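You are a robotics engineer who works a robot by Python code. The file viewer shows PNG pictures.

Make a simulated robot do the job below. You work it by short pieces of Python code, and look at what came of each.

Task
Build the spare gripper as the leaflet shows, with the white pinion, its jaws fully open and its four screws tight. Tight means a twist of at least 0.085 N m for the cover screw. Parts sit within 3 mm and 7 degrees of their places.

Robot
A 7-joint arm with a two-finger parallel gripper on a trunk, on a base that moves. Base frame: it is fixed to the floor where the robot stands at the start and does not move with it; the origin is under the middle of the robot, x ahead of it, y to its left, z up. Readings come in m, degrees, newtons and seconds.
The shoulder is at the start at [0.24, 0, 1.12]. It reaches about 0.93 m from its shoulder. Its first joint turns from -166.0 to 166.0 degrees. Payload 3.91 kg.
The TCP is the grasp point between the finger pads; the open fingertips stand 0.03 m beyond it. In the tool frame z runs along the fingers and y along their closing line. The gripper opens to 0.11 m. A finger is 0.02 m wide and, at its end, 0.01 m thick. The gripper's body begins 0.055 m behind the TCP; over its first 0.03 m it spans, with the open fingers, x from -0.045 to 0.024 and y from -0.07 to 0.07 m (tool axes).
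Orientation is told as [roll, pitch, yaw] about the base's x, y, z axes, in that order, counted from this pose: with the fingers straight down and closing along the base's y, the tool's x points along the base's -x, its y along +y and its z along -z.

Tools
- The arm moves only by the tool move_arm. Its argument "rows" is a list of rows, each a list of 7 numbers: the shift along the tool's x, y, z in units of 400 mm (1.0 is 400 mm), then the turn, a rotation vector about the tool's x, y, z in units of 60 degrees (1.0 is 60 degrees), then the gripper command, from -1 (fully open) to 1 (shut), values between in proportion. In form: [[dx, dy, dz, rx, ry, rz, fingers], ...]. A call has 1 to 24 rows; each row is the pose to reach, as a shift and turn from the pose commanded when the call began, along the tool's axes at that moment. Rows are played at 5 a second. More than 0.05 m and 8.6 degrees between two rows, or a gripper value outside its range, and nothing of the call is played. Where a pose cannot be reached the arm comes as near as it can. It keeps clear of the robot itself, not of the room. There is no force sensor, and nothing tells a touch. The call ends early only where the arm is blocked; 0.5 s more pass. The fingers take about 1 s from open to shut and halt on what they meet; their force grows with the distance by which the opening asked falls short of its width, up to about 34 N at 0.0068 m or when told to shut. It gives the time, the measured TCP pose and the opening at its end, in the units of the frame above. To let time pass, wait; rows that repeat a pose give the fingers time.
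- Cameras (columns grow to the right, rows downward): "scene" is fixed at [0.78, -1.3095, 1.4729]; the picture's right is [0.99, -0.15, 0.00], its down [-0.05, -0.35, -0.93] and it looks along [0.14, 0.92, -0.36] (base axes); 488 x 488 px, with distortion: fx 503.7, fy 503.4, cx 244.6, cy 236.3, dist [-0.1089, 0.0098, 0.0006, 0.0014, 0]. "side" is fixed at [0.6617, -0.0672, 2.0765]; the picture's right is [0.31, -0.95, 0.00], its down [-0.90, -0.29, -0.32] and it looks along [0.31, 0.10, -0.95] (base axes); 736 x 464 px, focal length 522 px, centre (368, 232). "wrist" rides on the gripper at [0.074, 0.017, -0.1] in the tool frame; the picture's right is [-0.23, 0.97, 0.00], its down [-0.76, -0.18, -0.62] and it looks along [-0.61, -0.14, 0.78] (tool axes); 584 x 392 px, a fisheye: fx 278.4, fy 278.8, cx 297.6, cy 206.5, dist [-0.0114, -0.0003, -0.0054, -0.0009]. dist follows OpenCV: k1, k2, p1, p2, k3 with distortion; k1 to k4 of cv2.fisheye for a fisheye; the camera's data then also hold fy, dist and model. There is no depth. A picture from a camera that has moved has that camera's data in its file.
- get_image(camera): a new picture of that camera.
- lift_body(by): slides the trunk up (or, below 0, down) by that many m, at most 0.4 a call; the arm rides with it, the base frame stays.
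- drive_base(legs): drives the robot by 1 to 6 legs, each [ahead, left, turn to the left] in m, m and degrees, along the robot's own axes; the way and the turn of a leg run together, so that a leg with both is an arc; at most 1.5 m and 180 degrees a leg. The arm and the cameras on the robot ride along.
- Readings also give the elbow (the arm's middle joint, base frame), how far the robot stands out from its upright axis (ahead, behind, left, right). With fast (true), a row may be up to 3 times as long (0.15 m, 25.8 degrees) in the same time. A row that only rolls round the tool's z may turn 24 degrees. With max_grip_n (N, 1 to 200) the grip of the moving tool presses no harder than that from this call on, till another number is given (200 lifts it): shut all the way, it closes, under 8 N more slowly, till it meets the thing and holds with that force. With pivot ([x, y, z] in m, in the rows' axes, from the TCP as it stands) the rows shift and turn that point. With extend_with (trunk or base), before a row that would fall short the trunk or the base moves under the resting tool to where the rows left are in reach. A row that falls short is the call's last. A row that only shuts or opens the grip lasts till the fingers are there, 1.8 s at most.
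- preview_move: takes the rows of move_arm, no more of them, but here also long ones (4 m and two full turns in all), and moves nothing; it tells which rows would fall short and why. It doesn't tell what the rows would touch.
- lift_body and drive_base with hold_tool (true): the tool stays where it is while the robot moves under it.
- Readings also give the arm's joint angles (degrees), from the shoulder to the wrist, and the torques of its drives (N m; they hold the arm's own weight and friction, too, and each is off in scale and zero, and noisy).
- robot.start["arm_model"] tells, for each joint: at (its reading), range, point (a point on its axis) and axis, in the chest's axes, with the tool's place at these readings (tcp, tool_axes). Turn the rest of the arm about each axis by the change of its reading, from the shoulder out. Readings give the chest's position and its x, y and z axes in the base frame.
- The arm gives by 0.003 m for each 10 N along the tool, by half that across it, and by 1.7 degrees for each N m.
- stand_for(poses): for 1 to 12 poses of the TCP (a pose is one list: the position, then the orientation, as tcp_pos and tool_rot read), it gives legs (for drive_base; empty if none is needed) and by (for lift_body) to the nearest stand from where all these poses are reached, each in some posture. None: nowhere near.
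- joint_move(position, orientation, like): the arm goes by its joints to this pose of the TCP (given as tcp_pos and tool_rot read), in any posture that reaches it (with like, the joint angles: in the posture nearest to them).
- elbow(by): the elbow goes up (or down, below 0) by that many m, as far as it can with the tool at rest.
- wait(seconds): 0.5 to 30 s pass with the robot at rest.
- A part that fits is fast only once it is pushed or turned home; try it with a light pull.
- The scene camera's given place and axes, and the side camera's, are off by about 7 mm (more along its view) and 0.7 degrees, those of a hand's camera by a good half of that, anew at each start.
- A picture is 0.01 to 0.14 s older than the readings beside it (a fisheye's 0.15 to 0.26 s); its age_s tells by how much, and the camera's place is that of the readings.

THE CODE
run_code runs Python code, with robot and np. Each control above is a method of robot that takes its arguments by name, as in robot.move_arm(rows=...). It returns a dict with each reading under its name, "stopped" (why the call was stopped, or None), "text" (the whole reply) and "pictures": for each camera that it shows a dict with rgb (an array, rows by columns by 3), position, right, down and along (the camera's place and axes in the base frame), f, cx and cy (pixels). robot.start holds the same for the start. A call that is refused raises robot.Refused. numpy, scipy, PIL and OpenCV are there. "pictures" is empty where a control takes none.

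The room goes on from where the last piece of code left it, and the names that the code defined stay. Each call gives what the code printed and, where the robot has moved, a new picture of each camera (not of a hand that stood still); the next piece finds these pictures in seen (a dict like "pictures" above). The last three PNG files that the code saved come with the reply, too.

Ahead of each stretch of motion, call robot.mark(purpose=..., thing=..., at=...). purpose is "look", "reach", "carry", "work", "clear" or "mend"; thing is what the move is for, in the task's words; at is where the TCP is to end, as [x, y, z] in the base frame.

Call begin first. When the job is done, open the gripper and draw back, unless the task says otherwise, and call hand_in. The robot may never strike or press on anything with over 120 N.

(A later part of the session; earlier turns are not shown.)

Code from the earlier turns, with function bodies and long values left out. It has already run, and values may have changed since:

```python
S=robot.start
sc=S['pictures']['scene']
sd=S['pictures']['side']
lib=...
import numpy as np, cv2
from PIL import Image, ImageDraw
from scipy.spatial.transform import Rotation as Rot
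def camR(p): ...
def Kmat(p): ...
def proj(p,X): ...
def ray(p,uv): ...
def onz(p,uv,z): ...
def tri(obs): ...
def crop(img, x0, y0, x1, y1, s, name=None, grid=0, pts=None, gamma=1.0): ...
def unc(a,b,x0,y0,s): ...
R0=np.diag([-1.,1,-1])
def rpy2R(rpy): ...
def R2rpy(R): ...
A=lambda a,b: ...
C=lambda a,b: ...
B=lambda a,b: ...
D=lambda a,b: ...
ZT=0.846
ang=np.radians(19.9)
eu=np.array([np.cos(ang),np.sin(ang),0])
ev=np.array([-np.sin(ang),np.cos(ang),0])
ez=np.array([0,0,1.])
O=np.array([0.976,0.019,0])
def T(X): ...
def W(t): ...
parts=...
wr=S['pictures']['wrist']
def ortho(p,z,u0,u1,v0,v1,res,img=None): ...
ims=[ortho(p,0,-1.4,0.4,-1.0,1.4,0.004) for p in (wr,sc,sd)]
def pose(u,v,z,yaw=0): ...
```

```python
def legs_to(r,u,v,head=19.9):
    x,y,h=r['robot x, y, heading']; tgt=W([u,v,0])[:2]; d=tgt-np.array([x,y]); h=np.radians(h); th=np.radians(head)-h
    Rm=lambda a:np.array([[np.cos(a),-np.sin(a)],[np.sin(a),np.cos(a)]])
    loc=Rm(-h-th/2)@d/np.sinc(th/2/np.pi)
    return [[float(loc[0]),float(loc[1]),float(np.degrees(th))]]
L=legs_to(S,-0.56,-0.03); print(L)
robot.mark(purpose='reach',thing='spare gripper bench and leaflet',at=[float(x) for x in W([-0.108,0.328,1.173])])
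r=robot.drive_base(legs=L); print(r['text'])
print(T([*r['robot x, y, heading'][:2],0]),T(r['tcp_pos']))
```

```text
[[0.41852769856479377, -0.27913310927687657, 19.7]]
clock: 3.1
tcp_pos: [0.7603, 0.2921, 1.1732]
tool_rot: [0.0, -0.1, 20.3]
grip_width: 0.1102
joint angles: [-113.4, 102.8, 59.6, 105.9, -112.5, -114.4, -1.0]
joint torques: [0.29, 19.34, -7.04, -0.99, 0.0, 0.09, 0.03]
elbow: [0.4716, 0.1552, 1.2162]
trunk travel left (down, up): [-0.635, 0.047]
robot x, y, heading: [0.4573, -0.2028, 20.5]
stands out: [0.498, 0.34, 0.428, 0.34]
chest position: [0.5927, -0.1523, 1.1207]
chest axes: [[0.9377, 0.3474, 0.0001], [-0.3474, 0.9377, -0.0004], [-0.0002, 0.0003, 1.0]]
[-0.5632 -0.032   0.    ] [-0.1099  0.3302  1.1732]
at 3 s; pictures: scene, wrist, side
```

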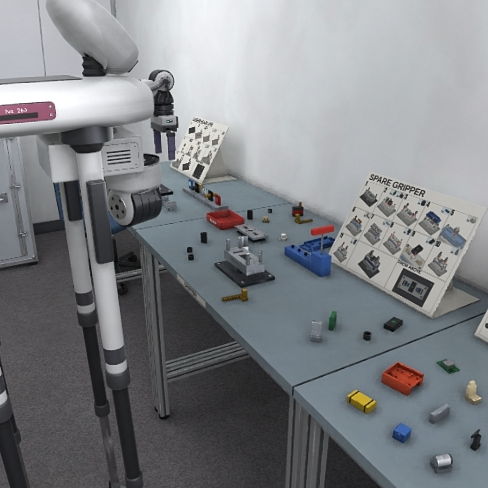

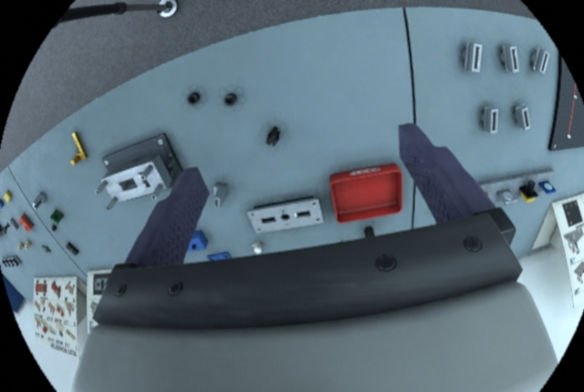

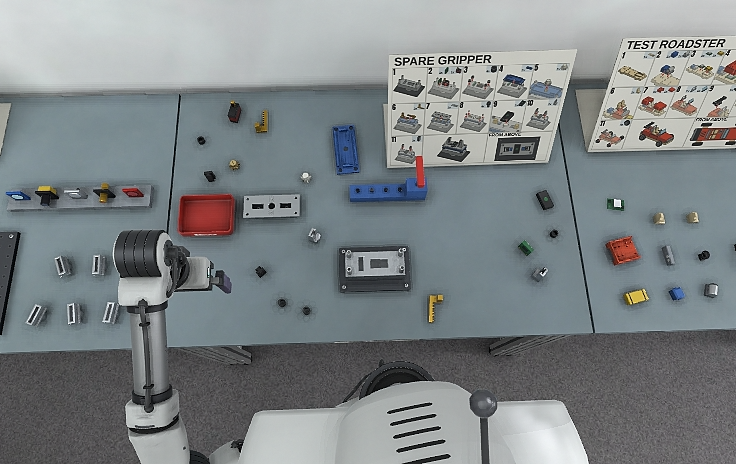

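```python
lib2 = r'''
import pickle, os
from scipy.spatial.transform import Slerp
RT=np.stack([eu,ev,ez],1)   # table->world
def Rt(yaw=0,pitch=0,roll=0):
    # tool orientation: yaw about z rel. table, pitch>0 points the fingers away from the camera side
    return RT@Rot.from_euler('z',yaw,degrees=True).as_matrix()@Rot.from_euler('y',-pitch,degrees=True).as_matrix()@Rot.from_euler('x',roll,degrees=True).as_matrix()@R0
def gval(w): return float(np.clip(1-2*w/0.11,-1,1))
class St: pass
def rec(r,tag=''):
    st.r=r; st.pm=np.array(r['tcp_pos']); st.Rm=rpy2R(r['tool_rot'])
    e={'tag':tag,'pm':st.pm,'Rm':st.Rm,'pc':st.p.copy(),'Rc':st.R.copy(),'w':r['grip_width'],'q':r['joint angles'],'tq':r['joint torques'],'chest':r['chest position'],'cax':r['chest axes'],'base':r['robot x, y, heading'],'pics':r.get('pictures',{})}
    LOG.append(e); return e
def status():
    r=st.r; Rl=RT.T@st.Rm@R0.T
    print('#%d'%(len(LOG)-1),'t',r['clock'],'T',T(st.pm),'rpy',np.round(Rot.from_matrix(Rl).as_euler('xyz',degrees=True),1),'w',r['grip_width'],'| meas-cmd mm',np.round(RT.T@(st.pm-st.p)*1000,1),'deg',np.round(RT.T@Rot.from_matrix(st.Rm@st.R.T).as_rotvec(degrees=True),2),'stopped',r['stopped'])
    print('   q',r['joint angles'],'tq',r['joint torques'],'elbow',T(r['elbow']),'chest z',r['chest position'][2])
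def mkrows(P,Rs,G):
    return [[float(x) for x in np.r_[st.R.T@(p-st.p)/0.4,Rot.from_matrix(st.R.T@R).as_rotvec(degrees=True)/60,g]] for p,R,g in zip(P,Rs,G)]
def plan(wps,vmax=0.04,wmax=7.0,acc=0.014,blend=0.05,vend=None):
    # wps: list of (tablepos, R or None, width or None); corners are rounded
    P=[st.p]+[W(w[0]) for w in wps]; Rs=[st.R]; G=[st.g]
    for w in wps:
        Rs.append(Rs[-1] if len(w)<2 or w[1] is None else w[1]); G.append(G[-1] if len(w)<3 or w[2] is None else gval(w[2]))
    P=np.array(P); n=len(P)
    pure=lambda i:(lambda v:np.hypot(v[0],v[1])<0.02*abs(v[2]))(Rot.from_matrix(Rs[i].T@Rs[i+1]).as_rotvec())
    L=np.array([max(np.linalg.norm(P[i+1]-P[i]),np.degrees(Rot.from_matrix(Rs[i].T@Rs[i+1]).magnitude())/wmax*vmax,1e-6) for i in range(n-1)])
    Sx=np.r_[0,np.cumsum(L)]; sl=Slerp(Sx,Rot.from_matrix(np.array(Rs)))
    lin=lambda s:np.array([np.interp(s,Sx,P[:,k]) for k in range(3)])
    def pos(s):
        for i in range(1,n-1):
            b=min(blend,L[i-1]*0.5,L[i]*0.5)
            if abs(s-Sx[i])<b:
                t=(s-Sx[i]+b)/(2*b); return (1-t)**2*lin(Sx[i]-b)+2*t*(1-t)*P[i]+t*t*lin(Sx[i]+b)
        return lin(s)
    tot=Sx[-1]
    for N in range(1,300):
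        k=np.arange(N); v=np.minimum(np.minimum((k+1)*acc,vmax),(N-k)*(vend or acc))
        if v.sum()>=tot-1e-9: break
    ss=np.clip(np.cumsum(v)/v.sum()*tot,0,tot)
    return [pos(s) for s in ss],[sl(s).as_matrix() for s in ss],[float(np.interp(s,Sx,G)) for s in ss]
def play(P,Rs,G,tag='',quiet=False,**kw):
    i=0
    while i<len(P):
        m=len(P)-i; k=m if m<=24 else int(np.ceil(m/np.ceil(m/24)))
        # keep relative turns below 170 deg
        r=robot.move_arm(rows=mkrows(P[i:i+k],Rs[i:i+k],G[i:i+k]),**kw)
        st.p=np.array(P[i+k-1]); st.R=np.array(Rs[i+k-1]); st.g=G[i+k-1]; i+=k
        rec(r,tag)
        if r['stopped']: print('STOPPED',r['text']); break
    if not quiet: status()
    return r
def go(wps,tag='',quiet=False,kw={},**k): return play(*plan(wps,**k),tag=tag,quiet=quiet,**kw)
def prev(wps,**k):
    P,Rs,G=plan(wps,**k); idx=np.unique(np.linspace(0,len(P)-1,min(24,len(P))).round().astype(int))
    print(len(P),'rows;',robot.preview_move(rows=mkrows([P[i] for i in idx],[Rs[i] for i in idx],[G[i] for i in idx]))['text'])
def mark(purpose,thing,t): robot.mark(purpose=purpose,thing=thing,at=[float(x) for x in W(t)])
def snap(cam='wrist'):
    r=robot.get_image(camera=cam); p=r['pictures'][cam]; LOG[-1]['pics']=dict(LOG[-1]['pics']); LOG[-1]['pics'][cam]=p; return p
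def save(): pickle.dump(LOG,open('log.pkl','wb'))
'''
open('lib2.py','w').write(lib2); exec(lib2)
st=St(); LOG=[]; st.p=np.array(S['tcp_pos']); st.R=rpy2R(S['tool_rot']); st.g=-1.; rec(S,'start')
st.p=np.array(r['tcp_pos']); st.R=rpy2R(r['tool_rot']); rec(r,'standA'); LOG[-1]['pics']=dict(seen)
wp=[([0.15,-0.02,1.15],Rt(0,28)),([0.318,-0.155,1.066],Rt(0,40))]
prev(wp)
```

```text
19 rows; every row is in reach
at 3 s; pictures: scene, wrist, side
```

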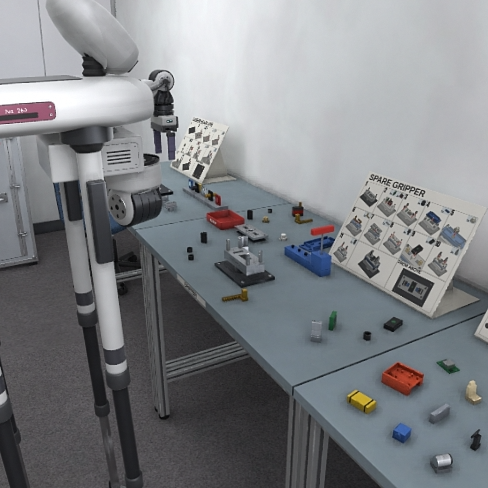

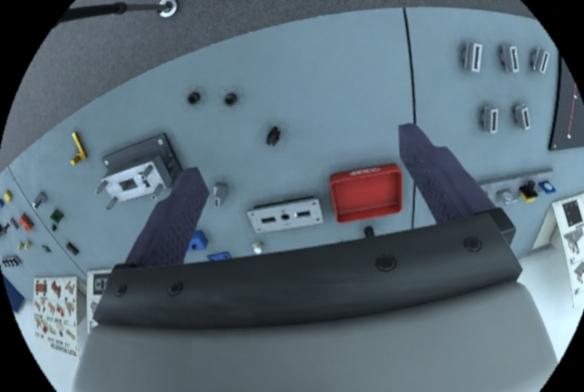

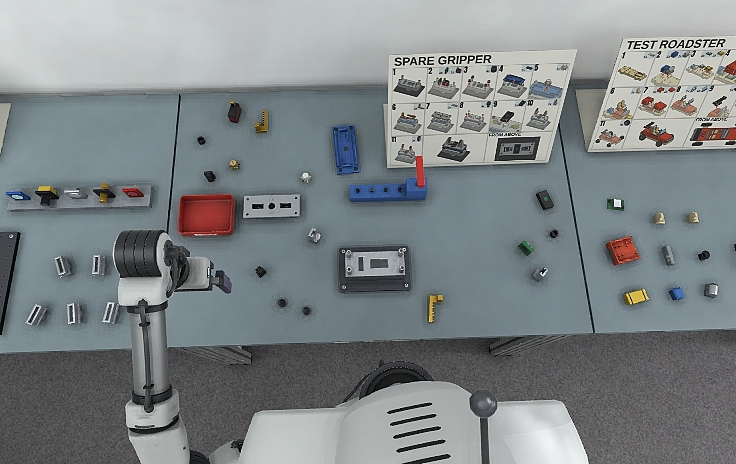

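```python
mark('look','leaflet',wp[-1][0]); r=go(wp,'leaf1')
LT=np.array([0.416,-0.044,1.115]); Ls=np.array([0.007,-1,0]); Lt=np.array([-0.485,0,-0.875])
def leaf(p,s0,s1,t0,t1,res,name=None,sharp=0):
    Sg,Tg=np.meshgrid(np.arange(s0,s1,res),np.arange(t0,t1,res))
    uv=proj(p,W(LT+Sg[...,None]*Ls+Tg[...,None]*Lt)).astype(np.float32)
    im=p['rgb'].astype(np.float32)
    if sharp: im=im+sharp*(im-cv2.GaussianBlur(im,(0,0),1.2))
    o=np.clip(cv2.remap(im,uv[...,0],uv[...,1],cv2.INTER_CUBIC),0,255).astype(np.uint8)
    if name: Image.fromarray(o).save(name)
    return o
p=snap(); leaf(p,-0.01,0.27,0,0.24,0.0002,'a.png',1.0)
```

```text
#2 t 7.8 T [ 0.321  -0.1579  1.0658] rpy [ -0.1 -39.7   0.3] w 0.1102 | meas-cmd mm [ 3.  -2.9 -0.2] deg [-0.08  0.3   0.24] stopped None
   q [-34.7, 103.0, 86.9, 96.0, -67.4, -73.7, -66.5] tq [0.27, 24.0, -8.52, -0.2, 0.53, 0.35, -0.03] elbow [-0.0117  0.1417  1.2056] chest z 1.1225
at 8 s; pictures: scene, wrist, side, a.png
```

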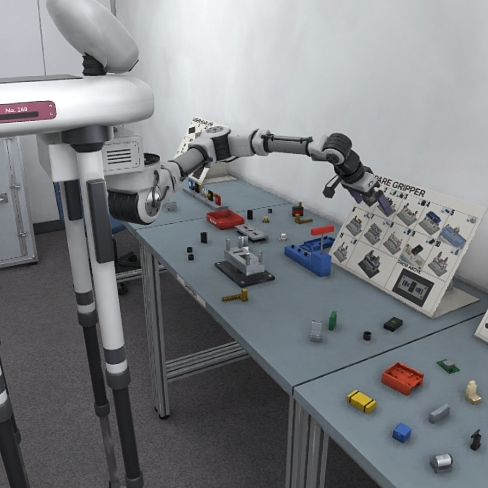

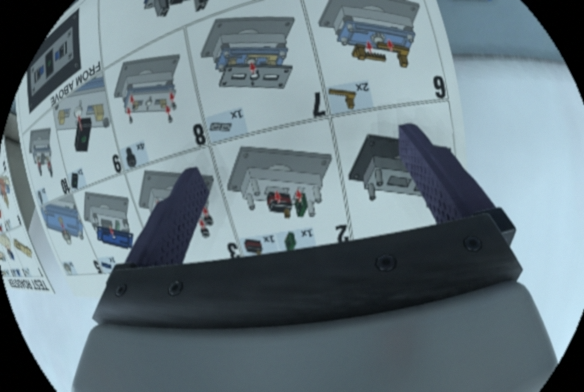

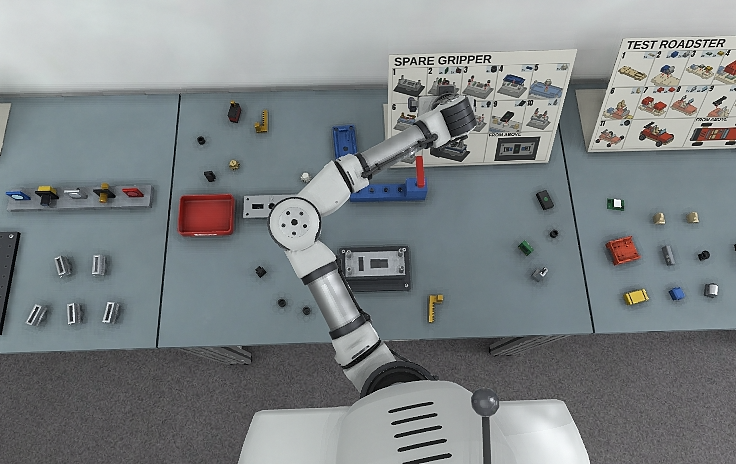

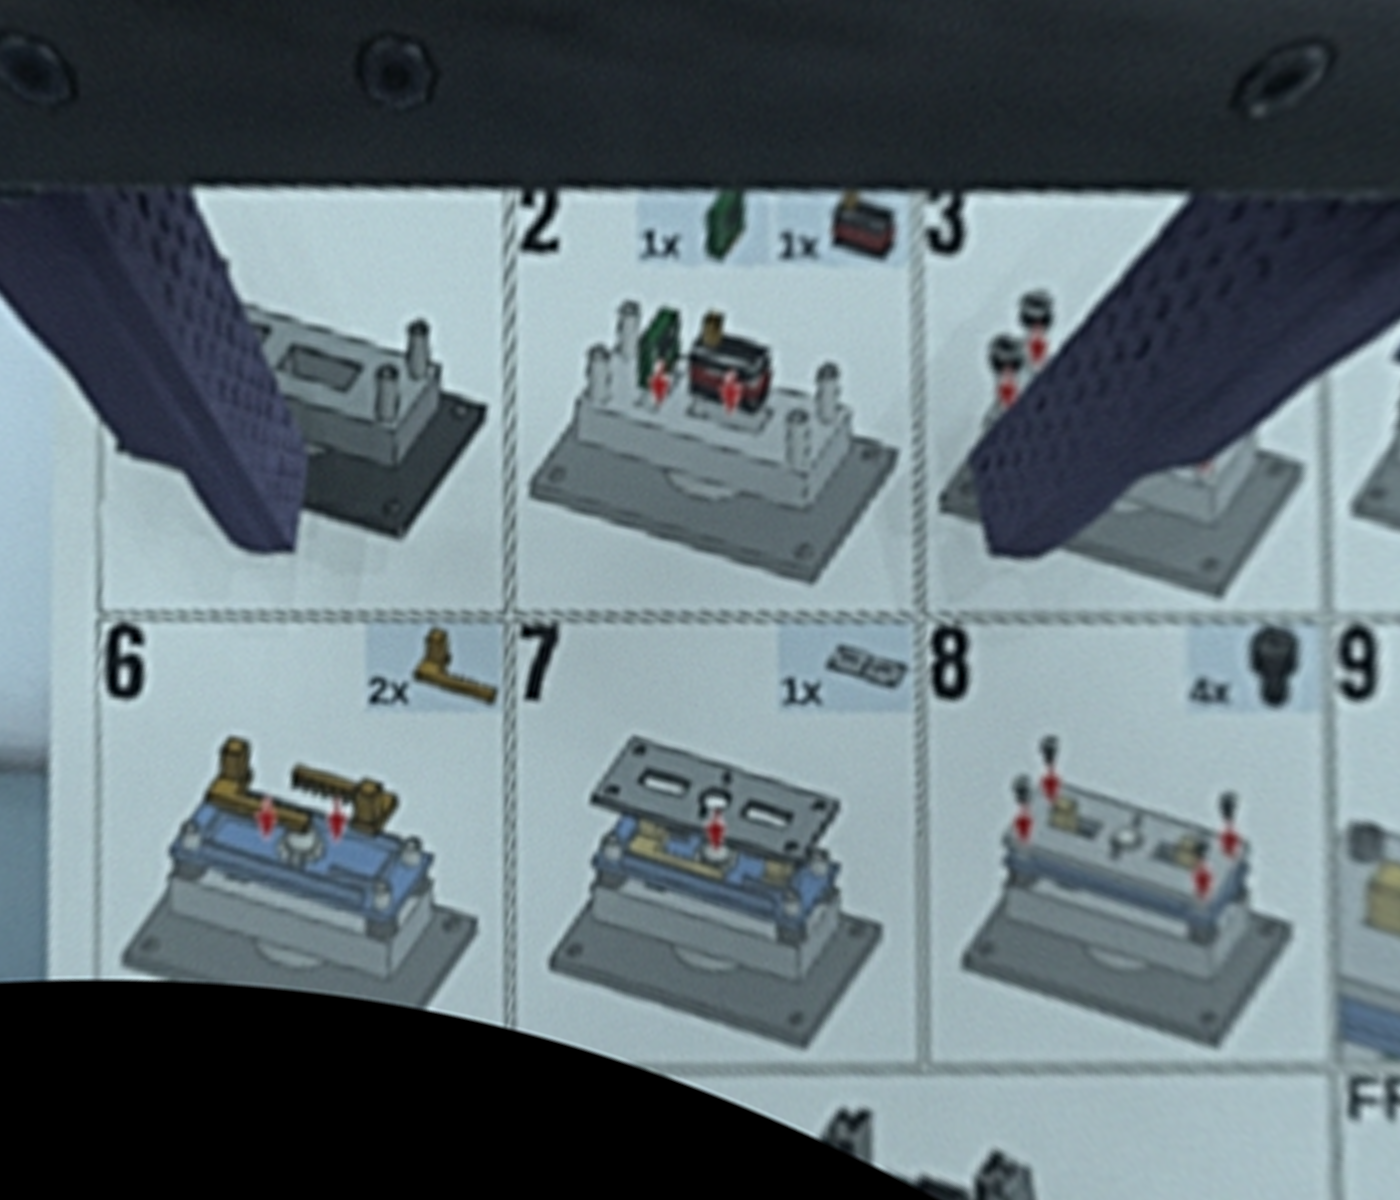

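```python
def avg(cam='wrist',n=6):
    ps=[robot.get_image(camera=cam)['pictures'][cam] for _ in range(n)]
    p=dict(ps[-1]); p['rgb']=np.mean([q['rgb'].astype(np.float32) for q in ps],0)
    LOG[-1]['pics']=dict(LOG[-1]['pics']); LOG[-1]['pics'][cam]=p
    return p
r0=robot.get_image(camera='wrist'); print(r0['text'])
p=avg(n=8)
leaf(p,0.09,0.175,0.035,0.12,0.00008,'a.png',1.5); leaf(p,0.01,0.175,0.12,0.21,0.0001,'b.png',1.5)
print(p['position'],p['right'],p['along']); print(st.Rm.T@(p['position']-st.pm), camR(p)@st.Rm)
for e in LOG[:2]:
    q=e['pics']['wrist']; print(e['Rm'].T@(q['position']-e['pm']), camR(q)@e['Rm'])
```

```text
taken
[ 1.2141 -0.0457  1.0945] [-0.1699  0.9747  0.1449] [ 0.957   0.1984 -0.2119]
[ 0.0733  0.0165 -0.0982] [[-0.2288  0.9735 -0.0001]
 [-0.76   -0.1787 -0.6249]
 [-0.6083 -0.1429  0.7807]]
[ 0.0712  0.0159 -0.0998] [[-0.2263  0.9741 -0.0022]
 [-0.7615 -0.1783 -0.6232]
 [-0.6074 -0.1394  0.782 ]]
[ 0.0719  0.0152 -0.1004] [[-0.2252  0.9743  0.0001]
 [-0.7629 -0.1763 -0.622 ]
 [-0.606  -0.1401  0.783 ]]
at 8 s; pictures: a.png, b.png
```

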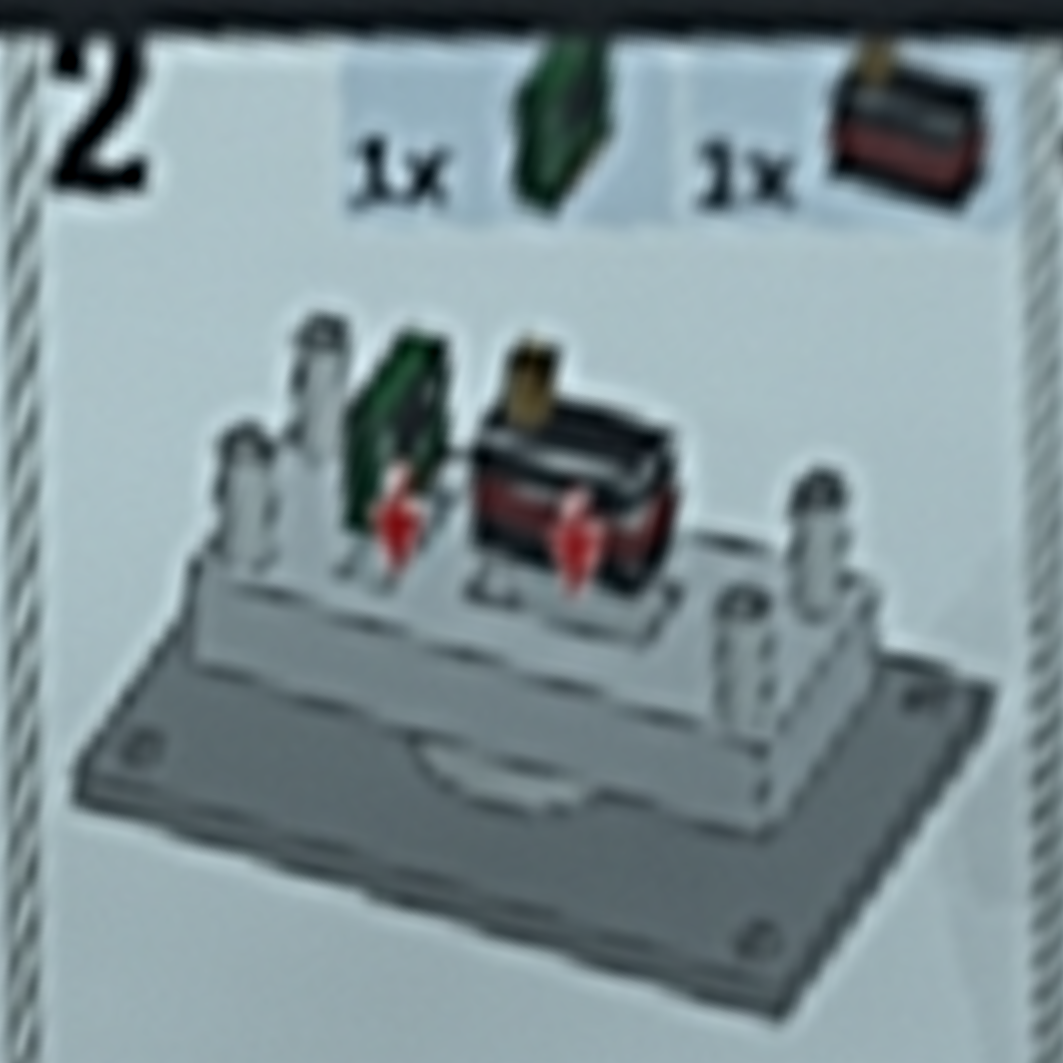

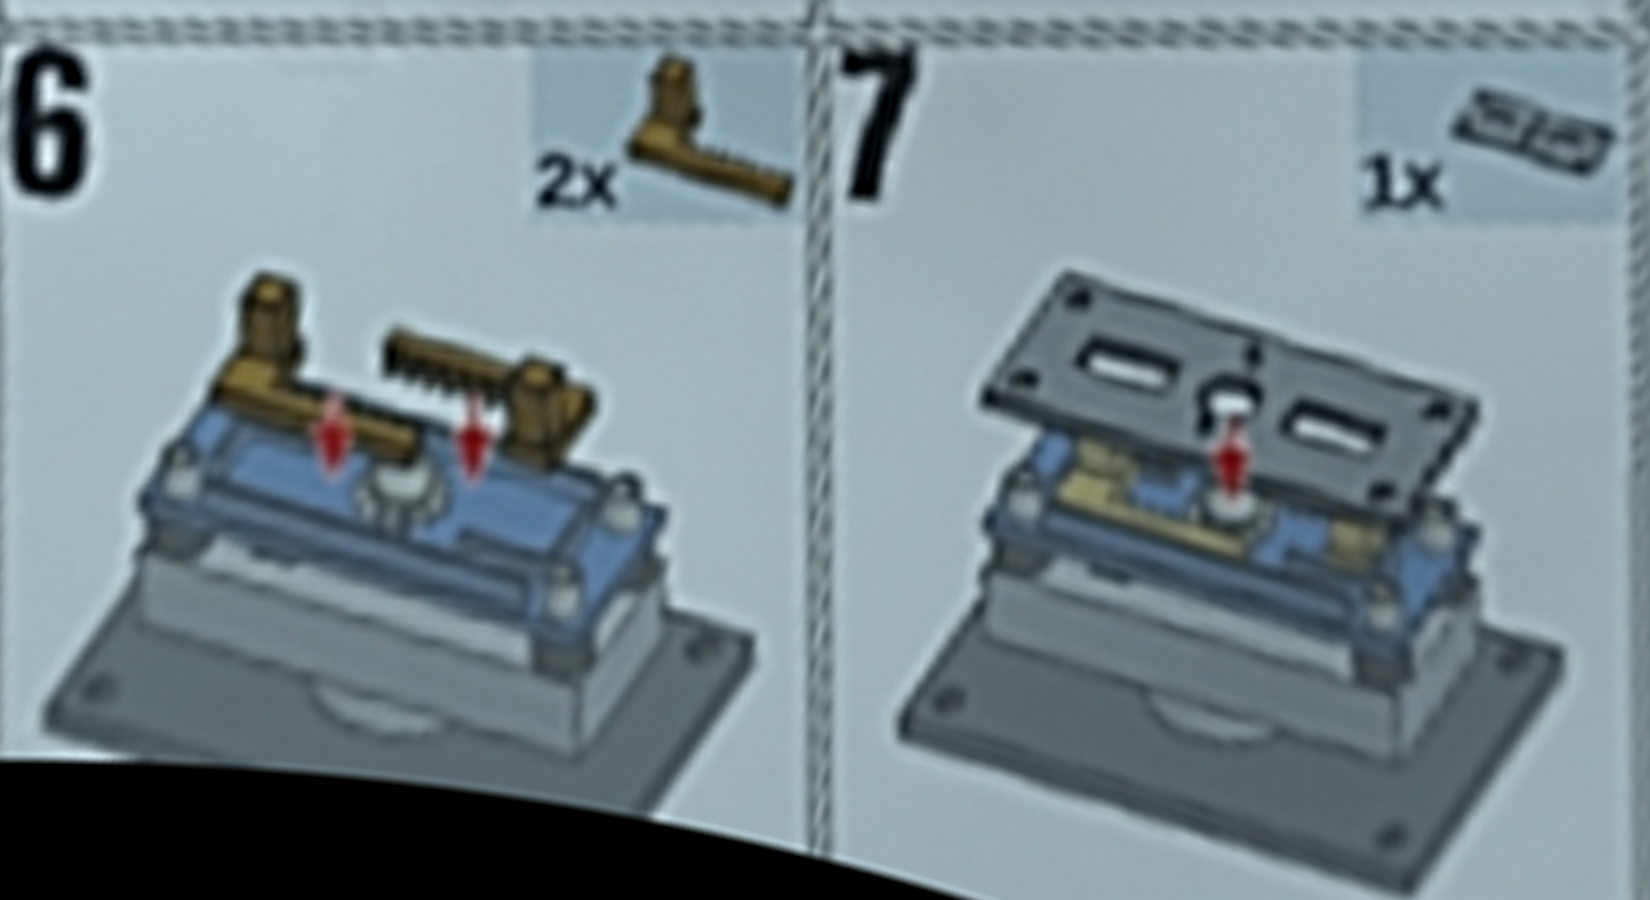

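```python
st.p=st.pm.copy(); st.R=st.Rm.copy()
wp=[([0.318,-0.372,1.062],Rt(0,40))]
mark('look','leaflet',wp[-1][0]); r=go(wp,'leaf2')
p=avg(n=8); leaf(p,0.245,0.425,0.03,0.125,0.0001,'a.png',1.5); leaf(p,0.245,0.425,0.12,0.215,0.0001,'b.png',1.5)
```

```text
#3 t 10.0 T [ 0.3176 -0.371   1.0628] rpy [  0.2 -40.2  -0.2] w 0.1102 | meas-cmd mm [-0.4  1.   0.8] deg [ 0.15 -0.2  -0.07] stopped None
   q [-3.5, 103.1, 91.8, 74.8, -64.7, -79.1, -73.9] tq [0.28, 28.68, -7.89, -0.11, 0.59, 0.4, -0.01] elbow [ 0.0337 -0.0422  1.2027] chest z 1.1201
at 10 s; pictures: scene, wrist, side, a.png, b.png
```

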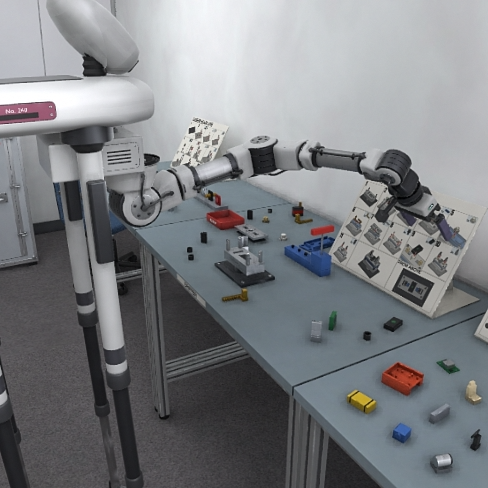

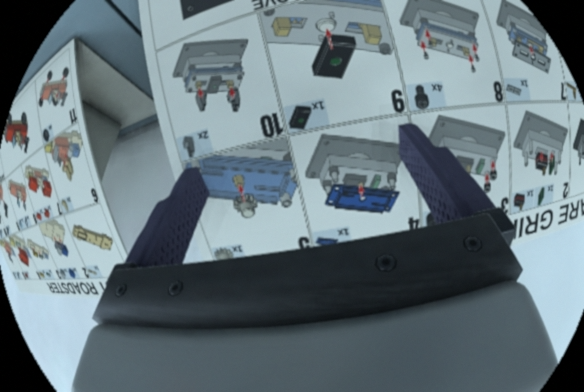

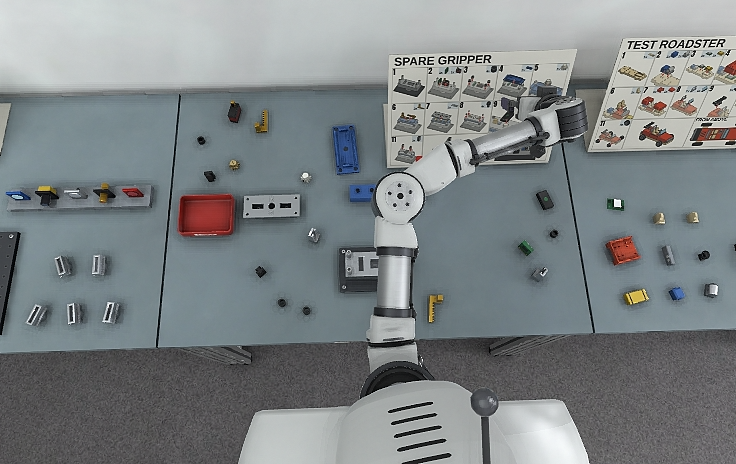

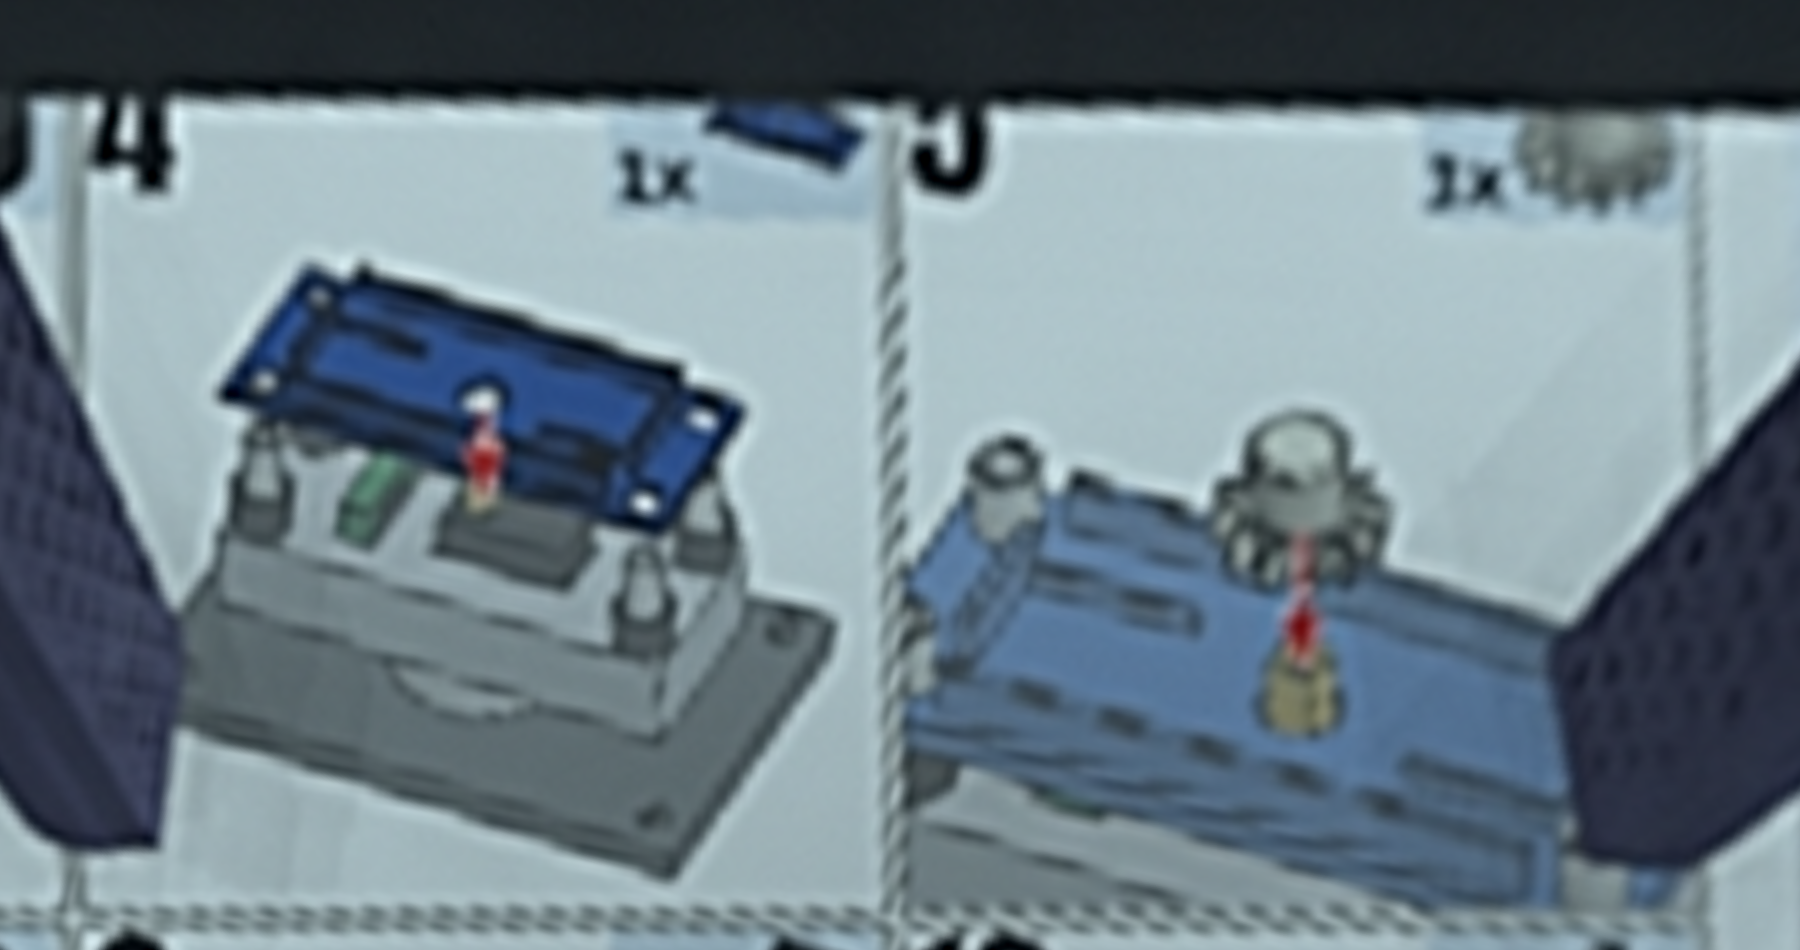

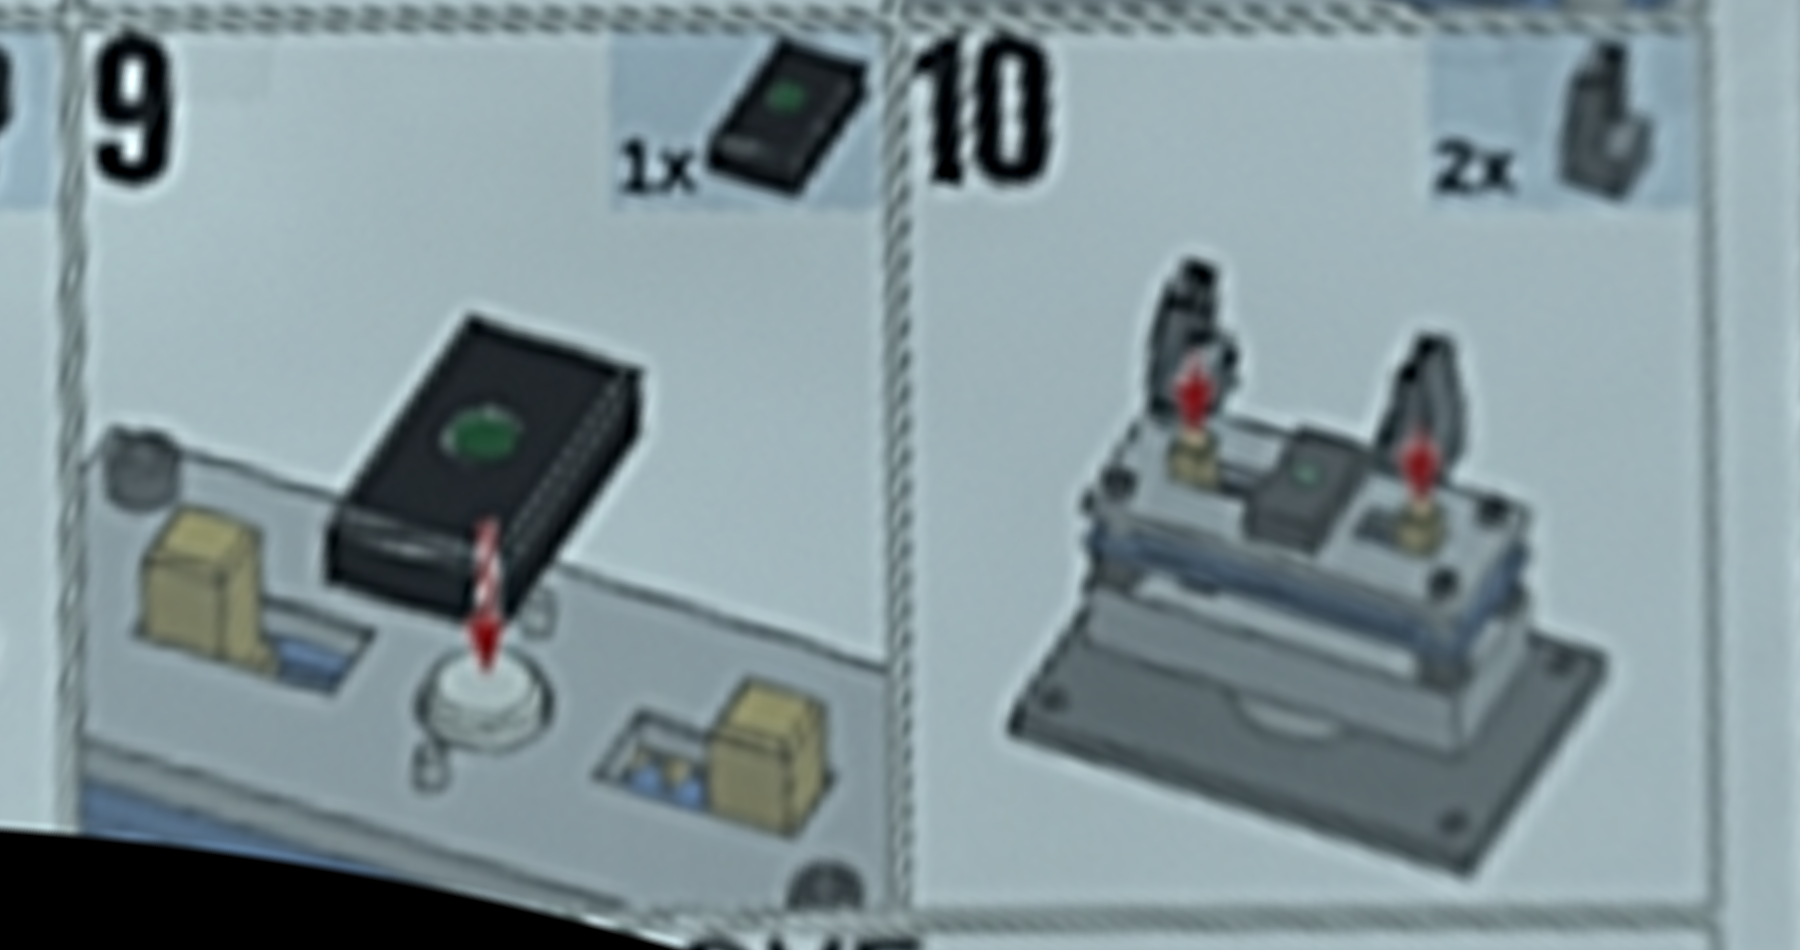

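```python
wp=[([0.266,-0.29,0.962],Rt(0,30))]
mark('look','leaflet',wp[-1][0]); r=go(wp,'leaf3')
p=avg(n=8); leaf(p,0.0,0.245,0.205,0.305,0.00013,'a.png',1.5); leaf(p,0.245,0.425,0.205,0.305,0.0001,'b.png',1.5)
```

```text
#4 t 11.6 T [ 0.2656 -0.2874  0.9613] rpy [  0.2 -30.2  -0.6] w 0.1102 | meas-cmd mm [-0.4  2.6 -0.7] deg [ 0.17 -0.2  -0.5 ] stopped None
   q [-17.9, 95.9, 93.5, 93.4, -66.1, -79.0, -78.1] tq [0.43, 25.64, -8.19, 0.92, 0.37, 0.09, 0.0] elbow [0.0319 0.0497 1.1599] chest z 1.1232
at 12 s; pictures: scene, wrist, side, a.png, b.png
```

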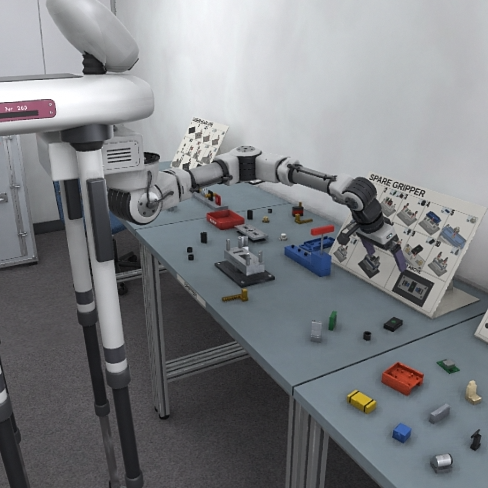

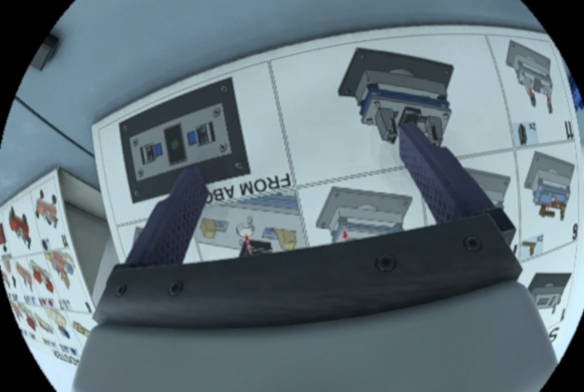

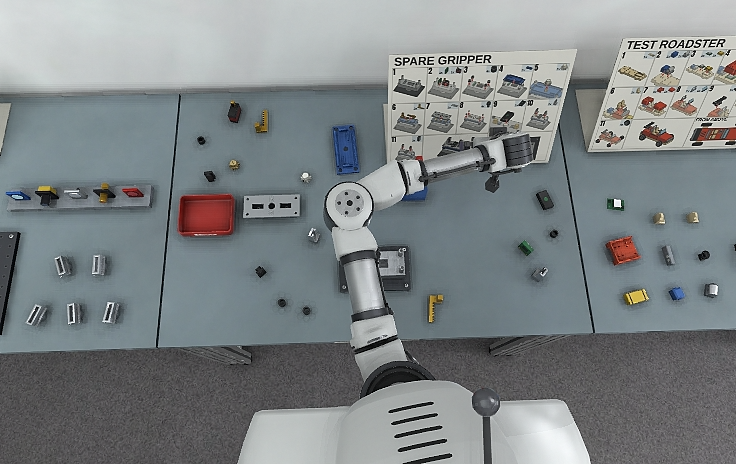

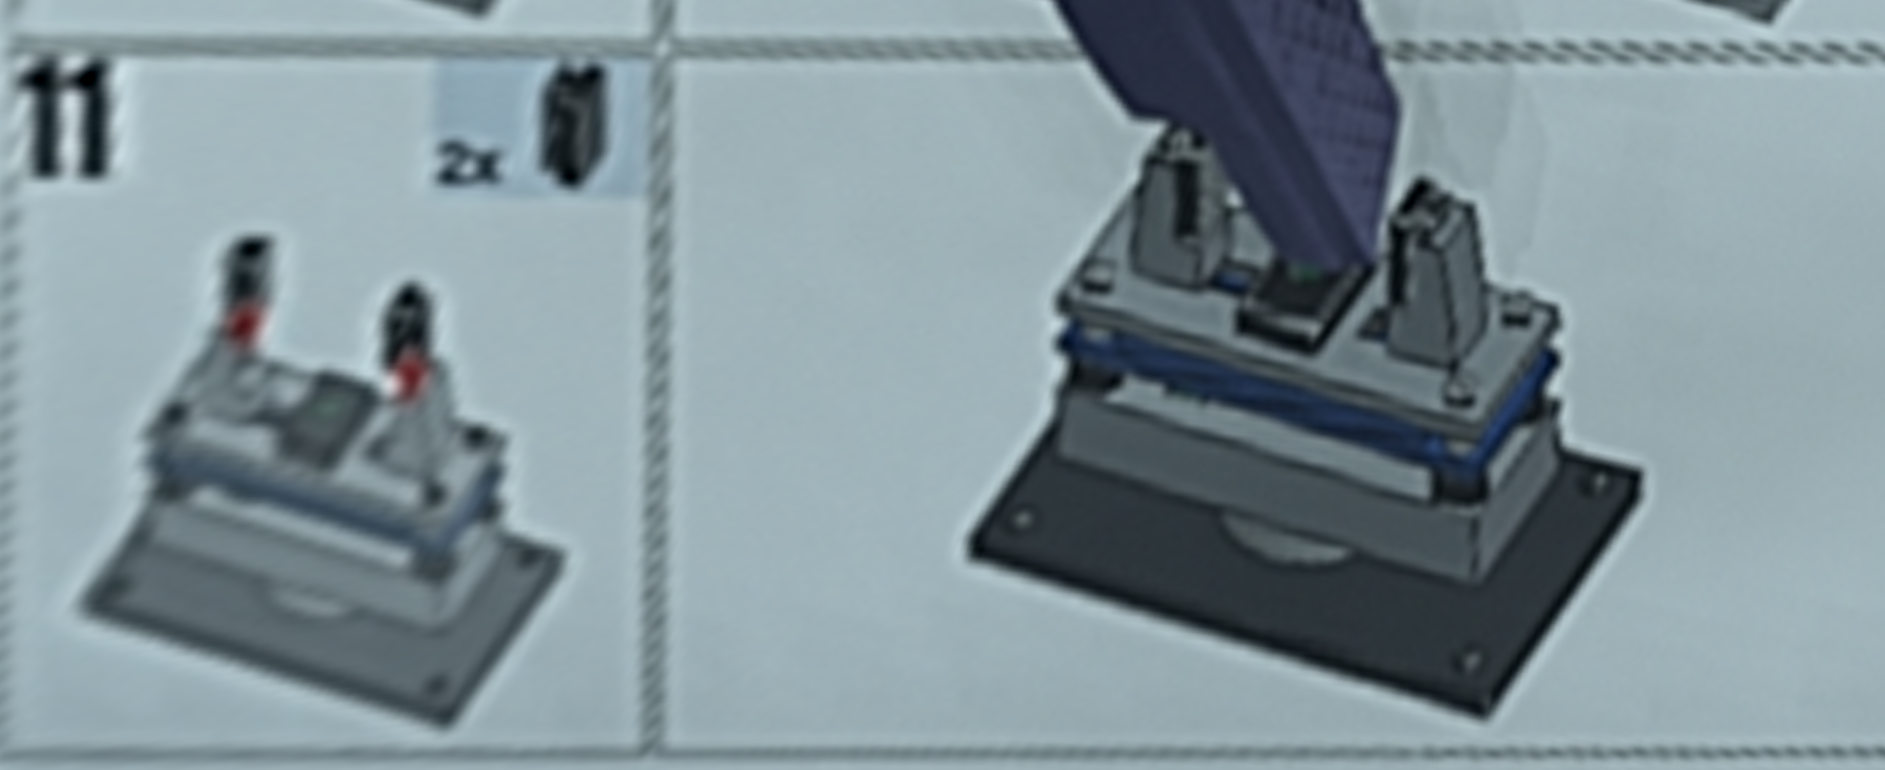

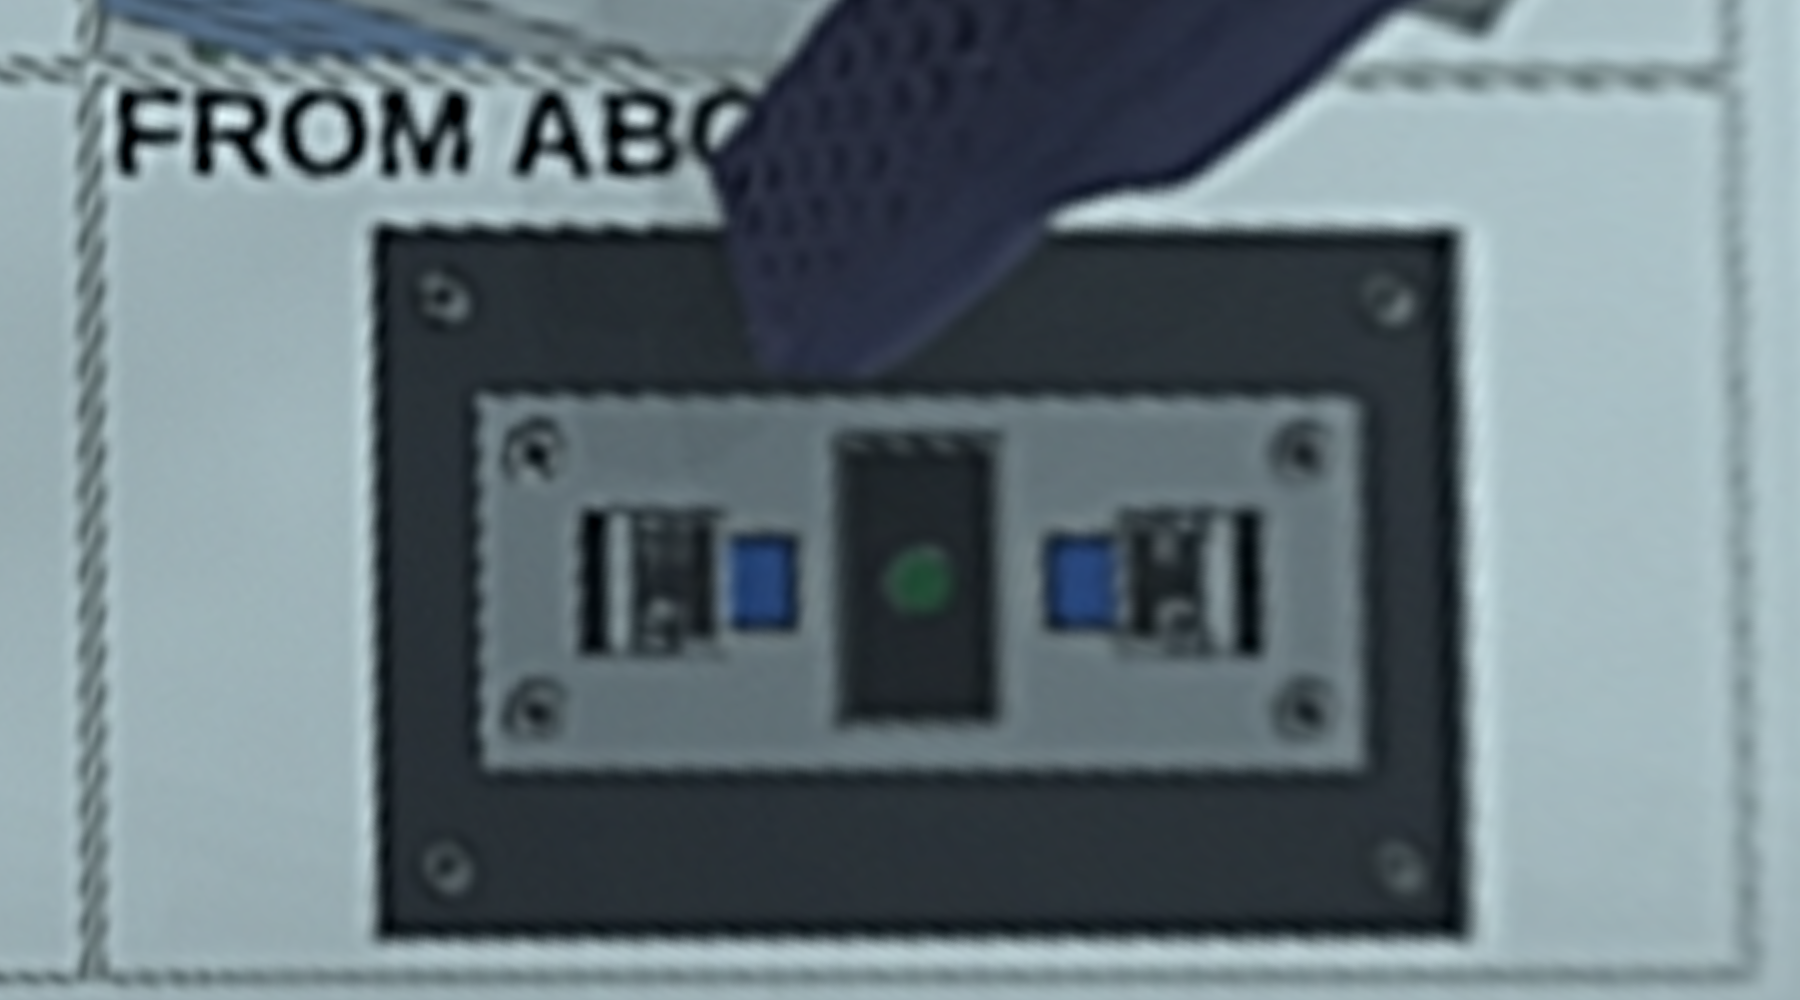

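```python
st.p=st.pm.copy(); st.R=st.Rm.copy()
Rs_=[camR(e['pics']['wrist'])@e['Rm'] for e in LOG]; ps_=[e['Rm'].T@(e['pics']['wrist']['position']-e['pm']) for e in LOG]
print(np.array(ps_),np.mean(ps_,0)); HR0=Rot.from_matrix(np.array(Rs_)).mean().as_matrix(); print(HR0)
Hp0=np.array([0.074,0.017,-0.1])
WC={k:LOG[2]['pics']['wrist'][k] for k in('f','fy','cx','cy','dist','model')}
def mkcam(pos,Rc,rgb=None): return dict(WC,position=np.array(pos),right=Rc[0],down=Rc[1],along=Rc[2],rgb=rgb)
tc=mkcam(Hp0,HR0)
pts=np.array([[x,y,0.03] for x in(.01,-.01) for y in(.0551,.0651,-.0551,-.0651)])
uv=proj(tc,pts); print(uv)
a=crop(LOG[3]['pics']['wrist']['rgb'],385,110,465,200,10,grid=10,pts=uv,gamma=.6); b=crop(LOG[3]['pics']['wrist']['rgb'],145,150,225,240,10,grid=10,pts=uv,gamma=.6)
Image.fromarray(np.hstack([b,a])).save('a.png')
a=crop(LOG[1]['pics']['wrist']['rgb'],385,110,465,200,10,grid=10,pts=uv,gamma=.8); b=crop(LOG[1]['pics']['wrist']['rgb'],145,150,225,240,10,grid=10,pts=uv,gamma=.8)
Image.fromarray(np.hstack([b,a])).save('b.png')
sdA=avg('side',6); scA=avg('scene',6)
a=crop(sdA['rgb'],505,180,575,290,10,grid=10,gamma=.7); b=crop(scA['rgb'],305,295,405,405,10,grid=10,gamma=.7); Image.fromarray(np.hstack([a,b])).save('c.png')
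```

```text
[[ 0.0712  0.0159 -0.0998]
 [ 0.0719  0.0152 -0.1004]
 [ 0.0733  0.0165 -0.0982]
 [ 0.0747  0.0167 -0.0998]
 [ 0.0749  0.0145 -0.0995]] [ 0.0732  0.0157 -0.0995]
[[-0.2268  0.9739 -0.0007]
 [-0.7612 -0.1777 -0.6237]
 [-0.6075 -0.141   0.7817]]
[[396.3924 131.3825]
 [413.8525 128.7794]
 [199.5179 172.0892]
 [185.0021 175.9258]
 [397.9172 163.6702]
 [414.293  160.8958]
 [212.8042 199.3411]
 [198.7496 202.3716]]
at 12 s; pictures: a.png, b.png, c.png
```

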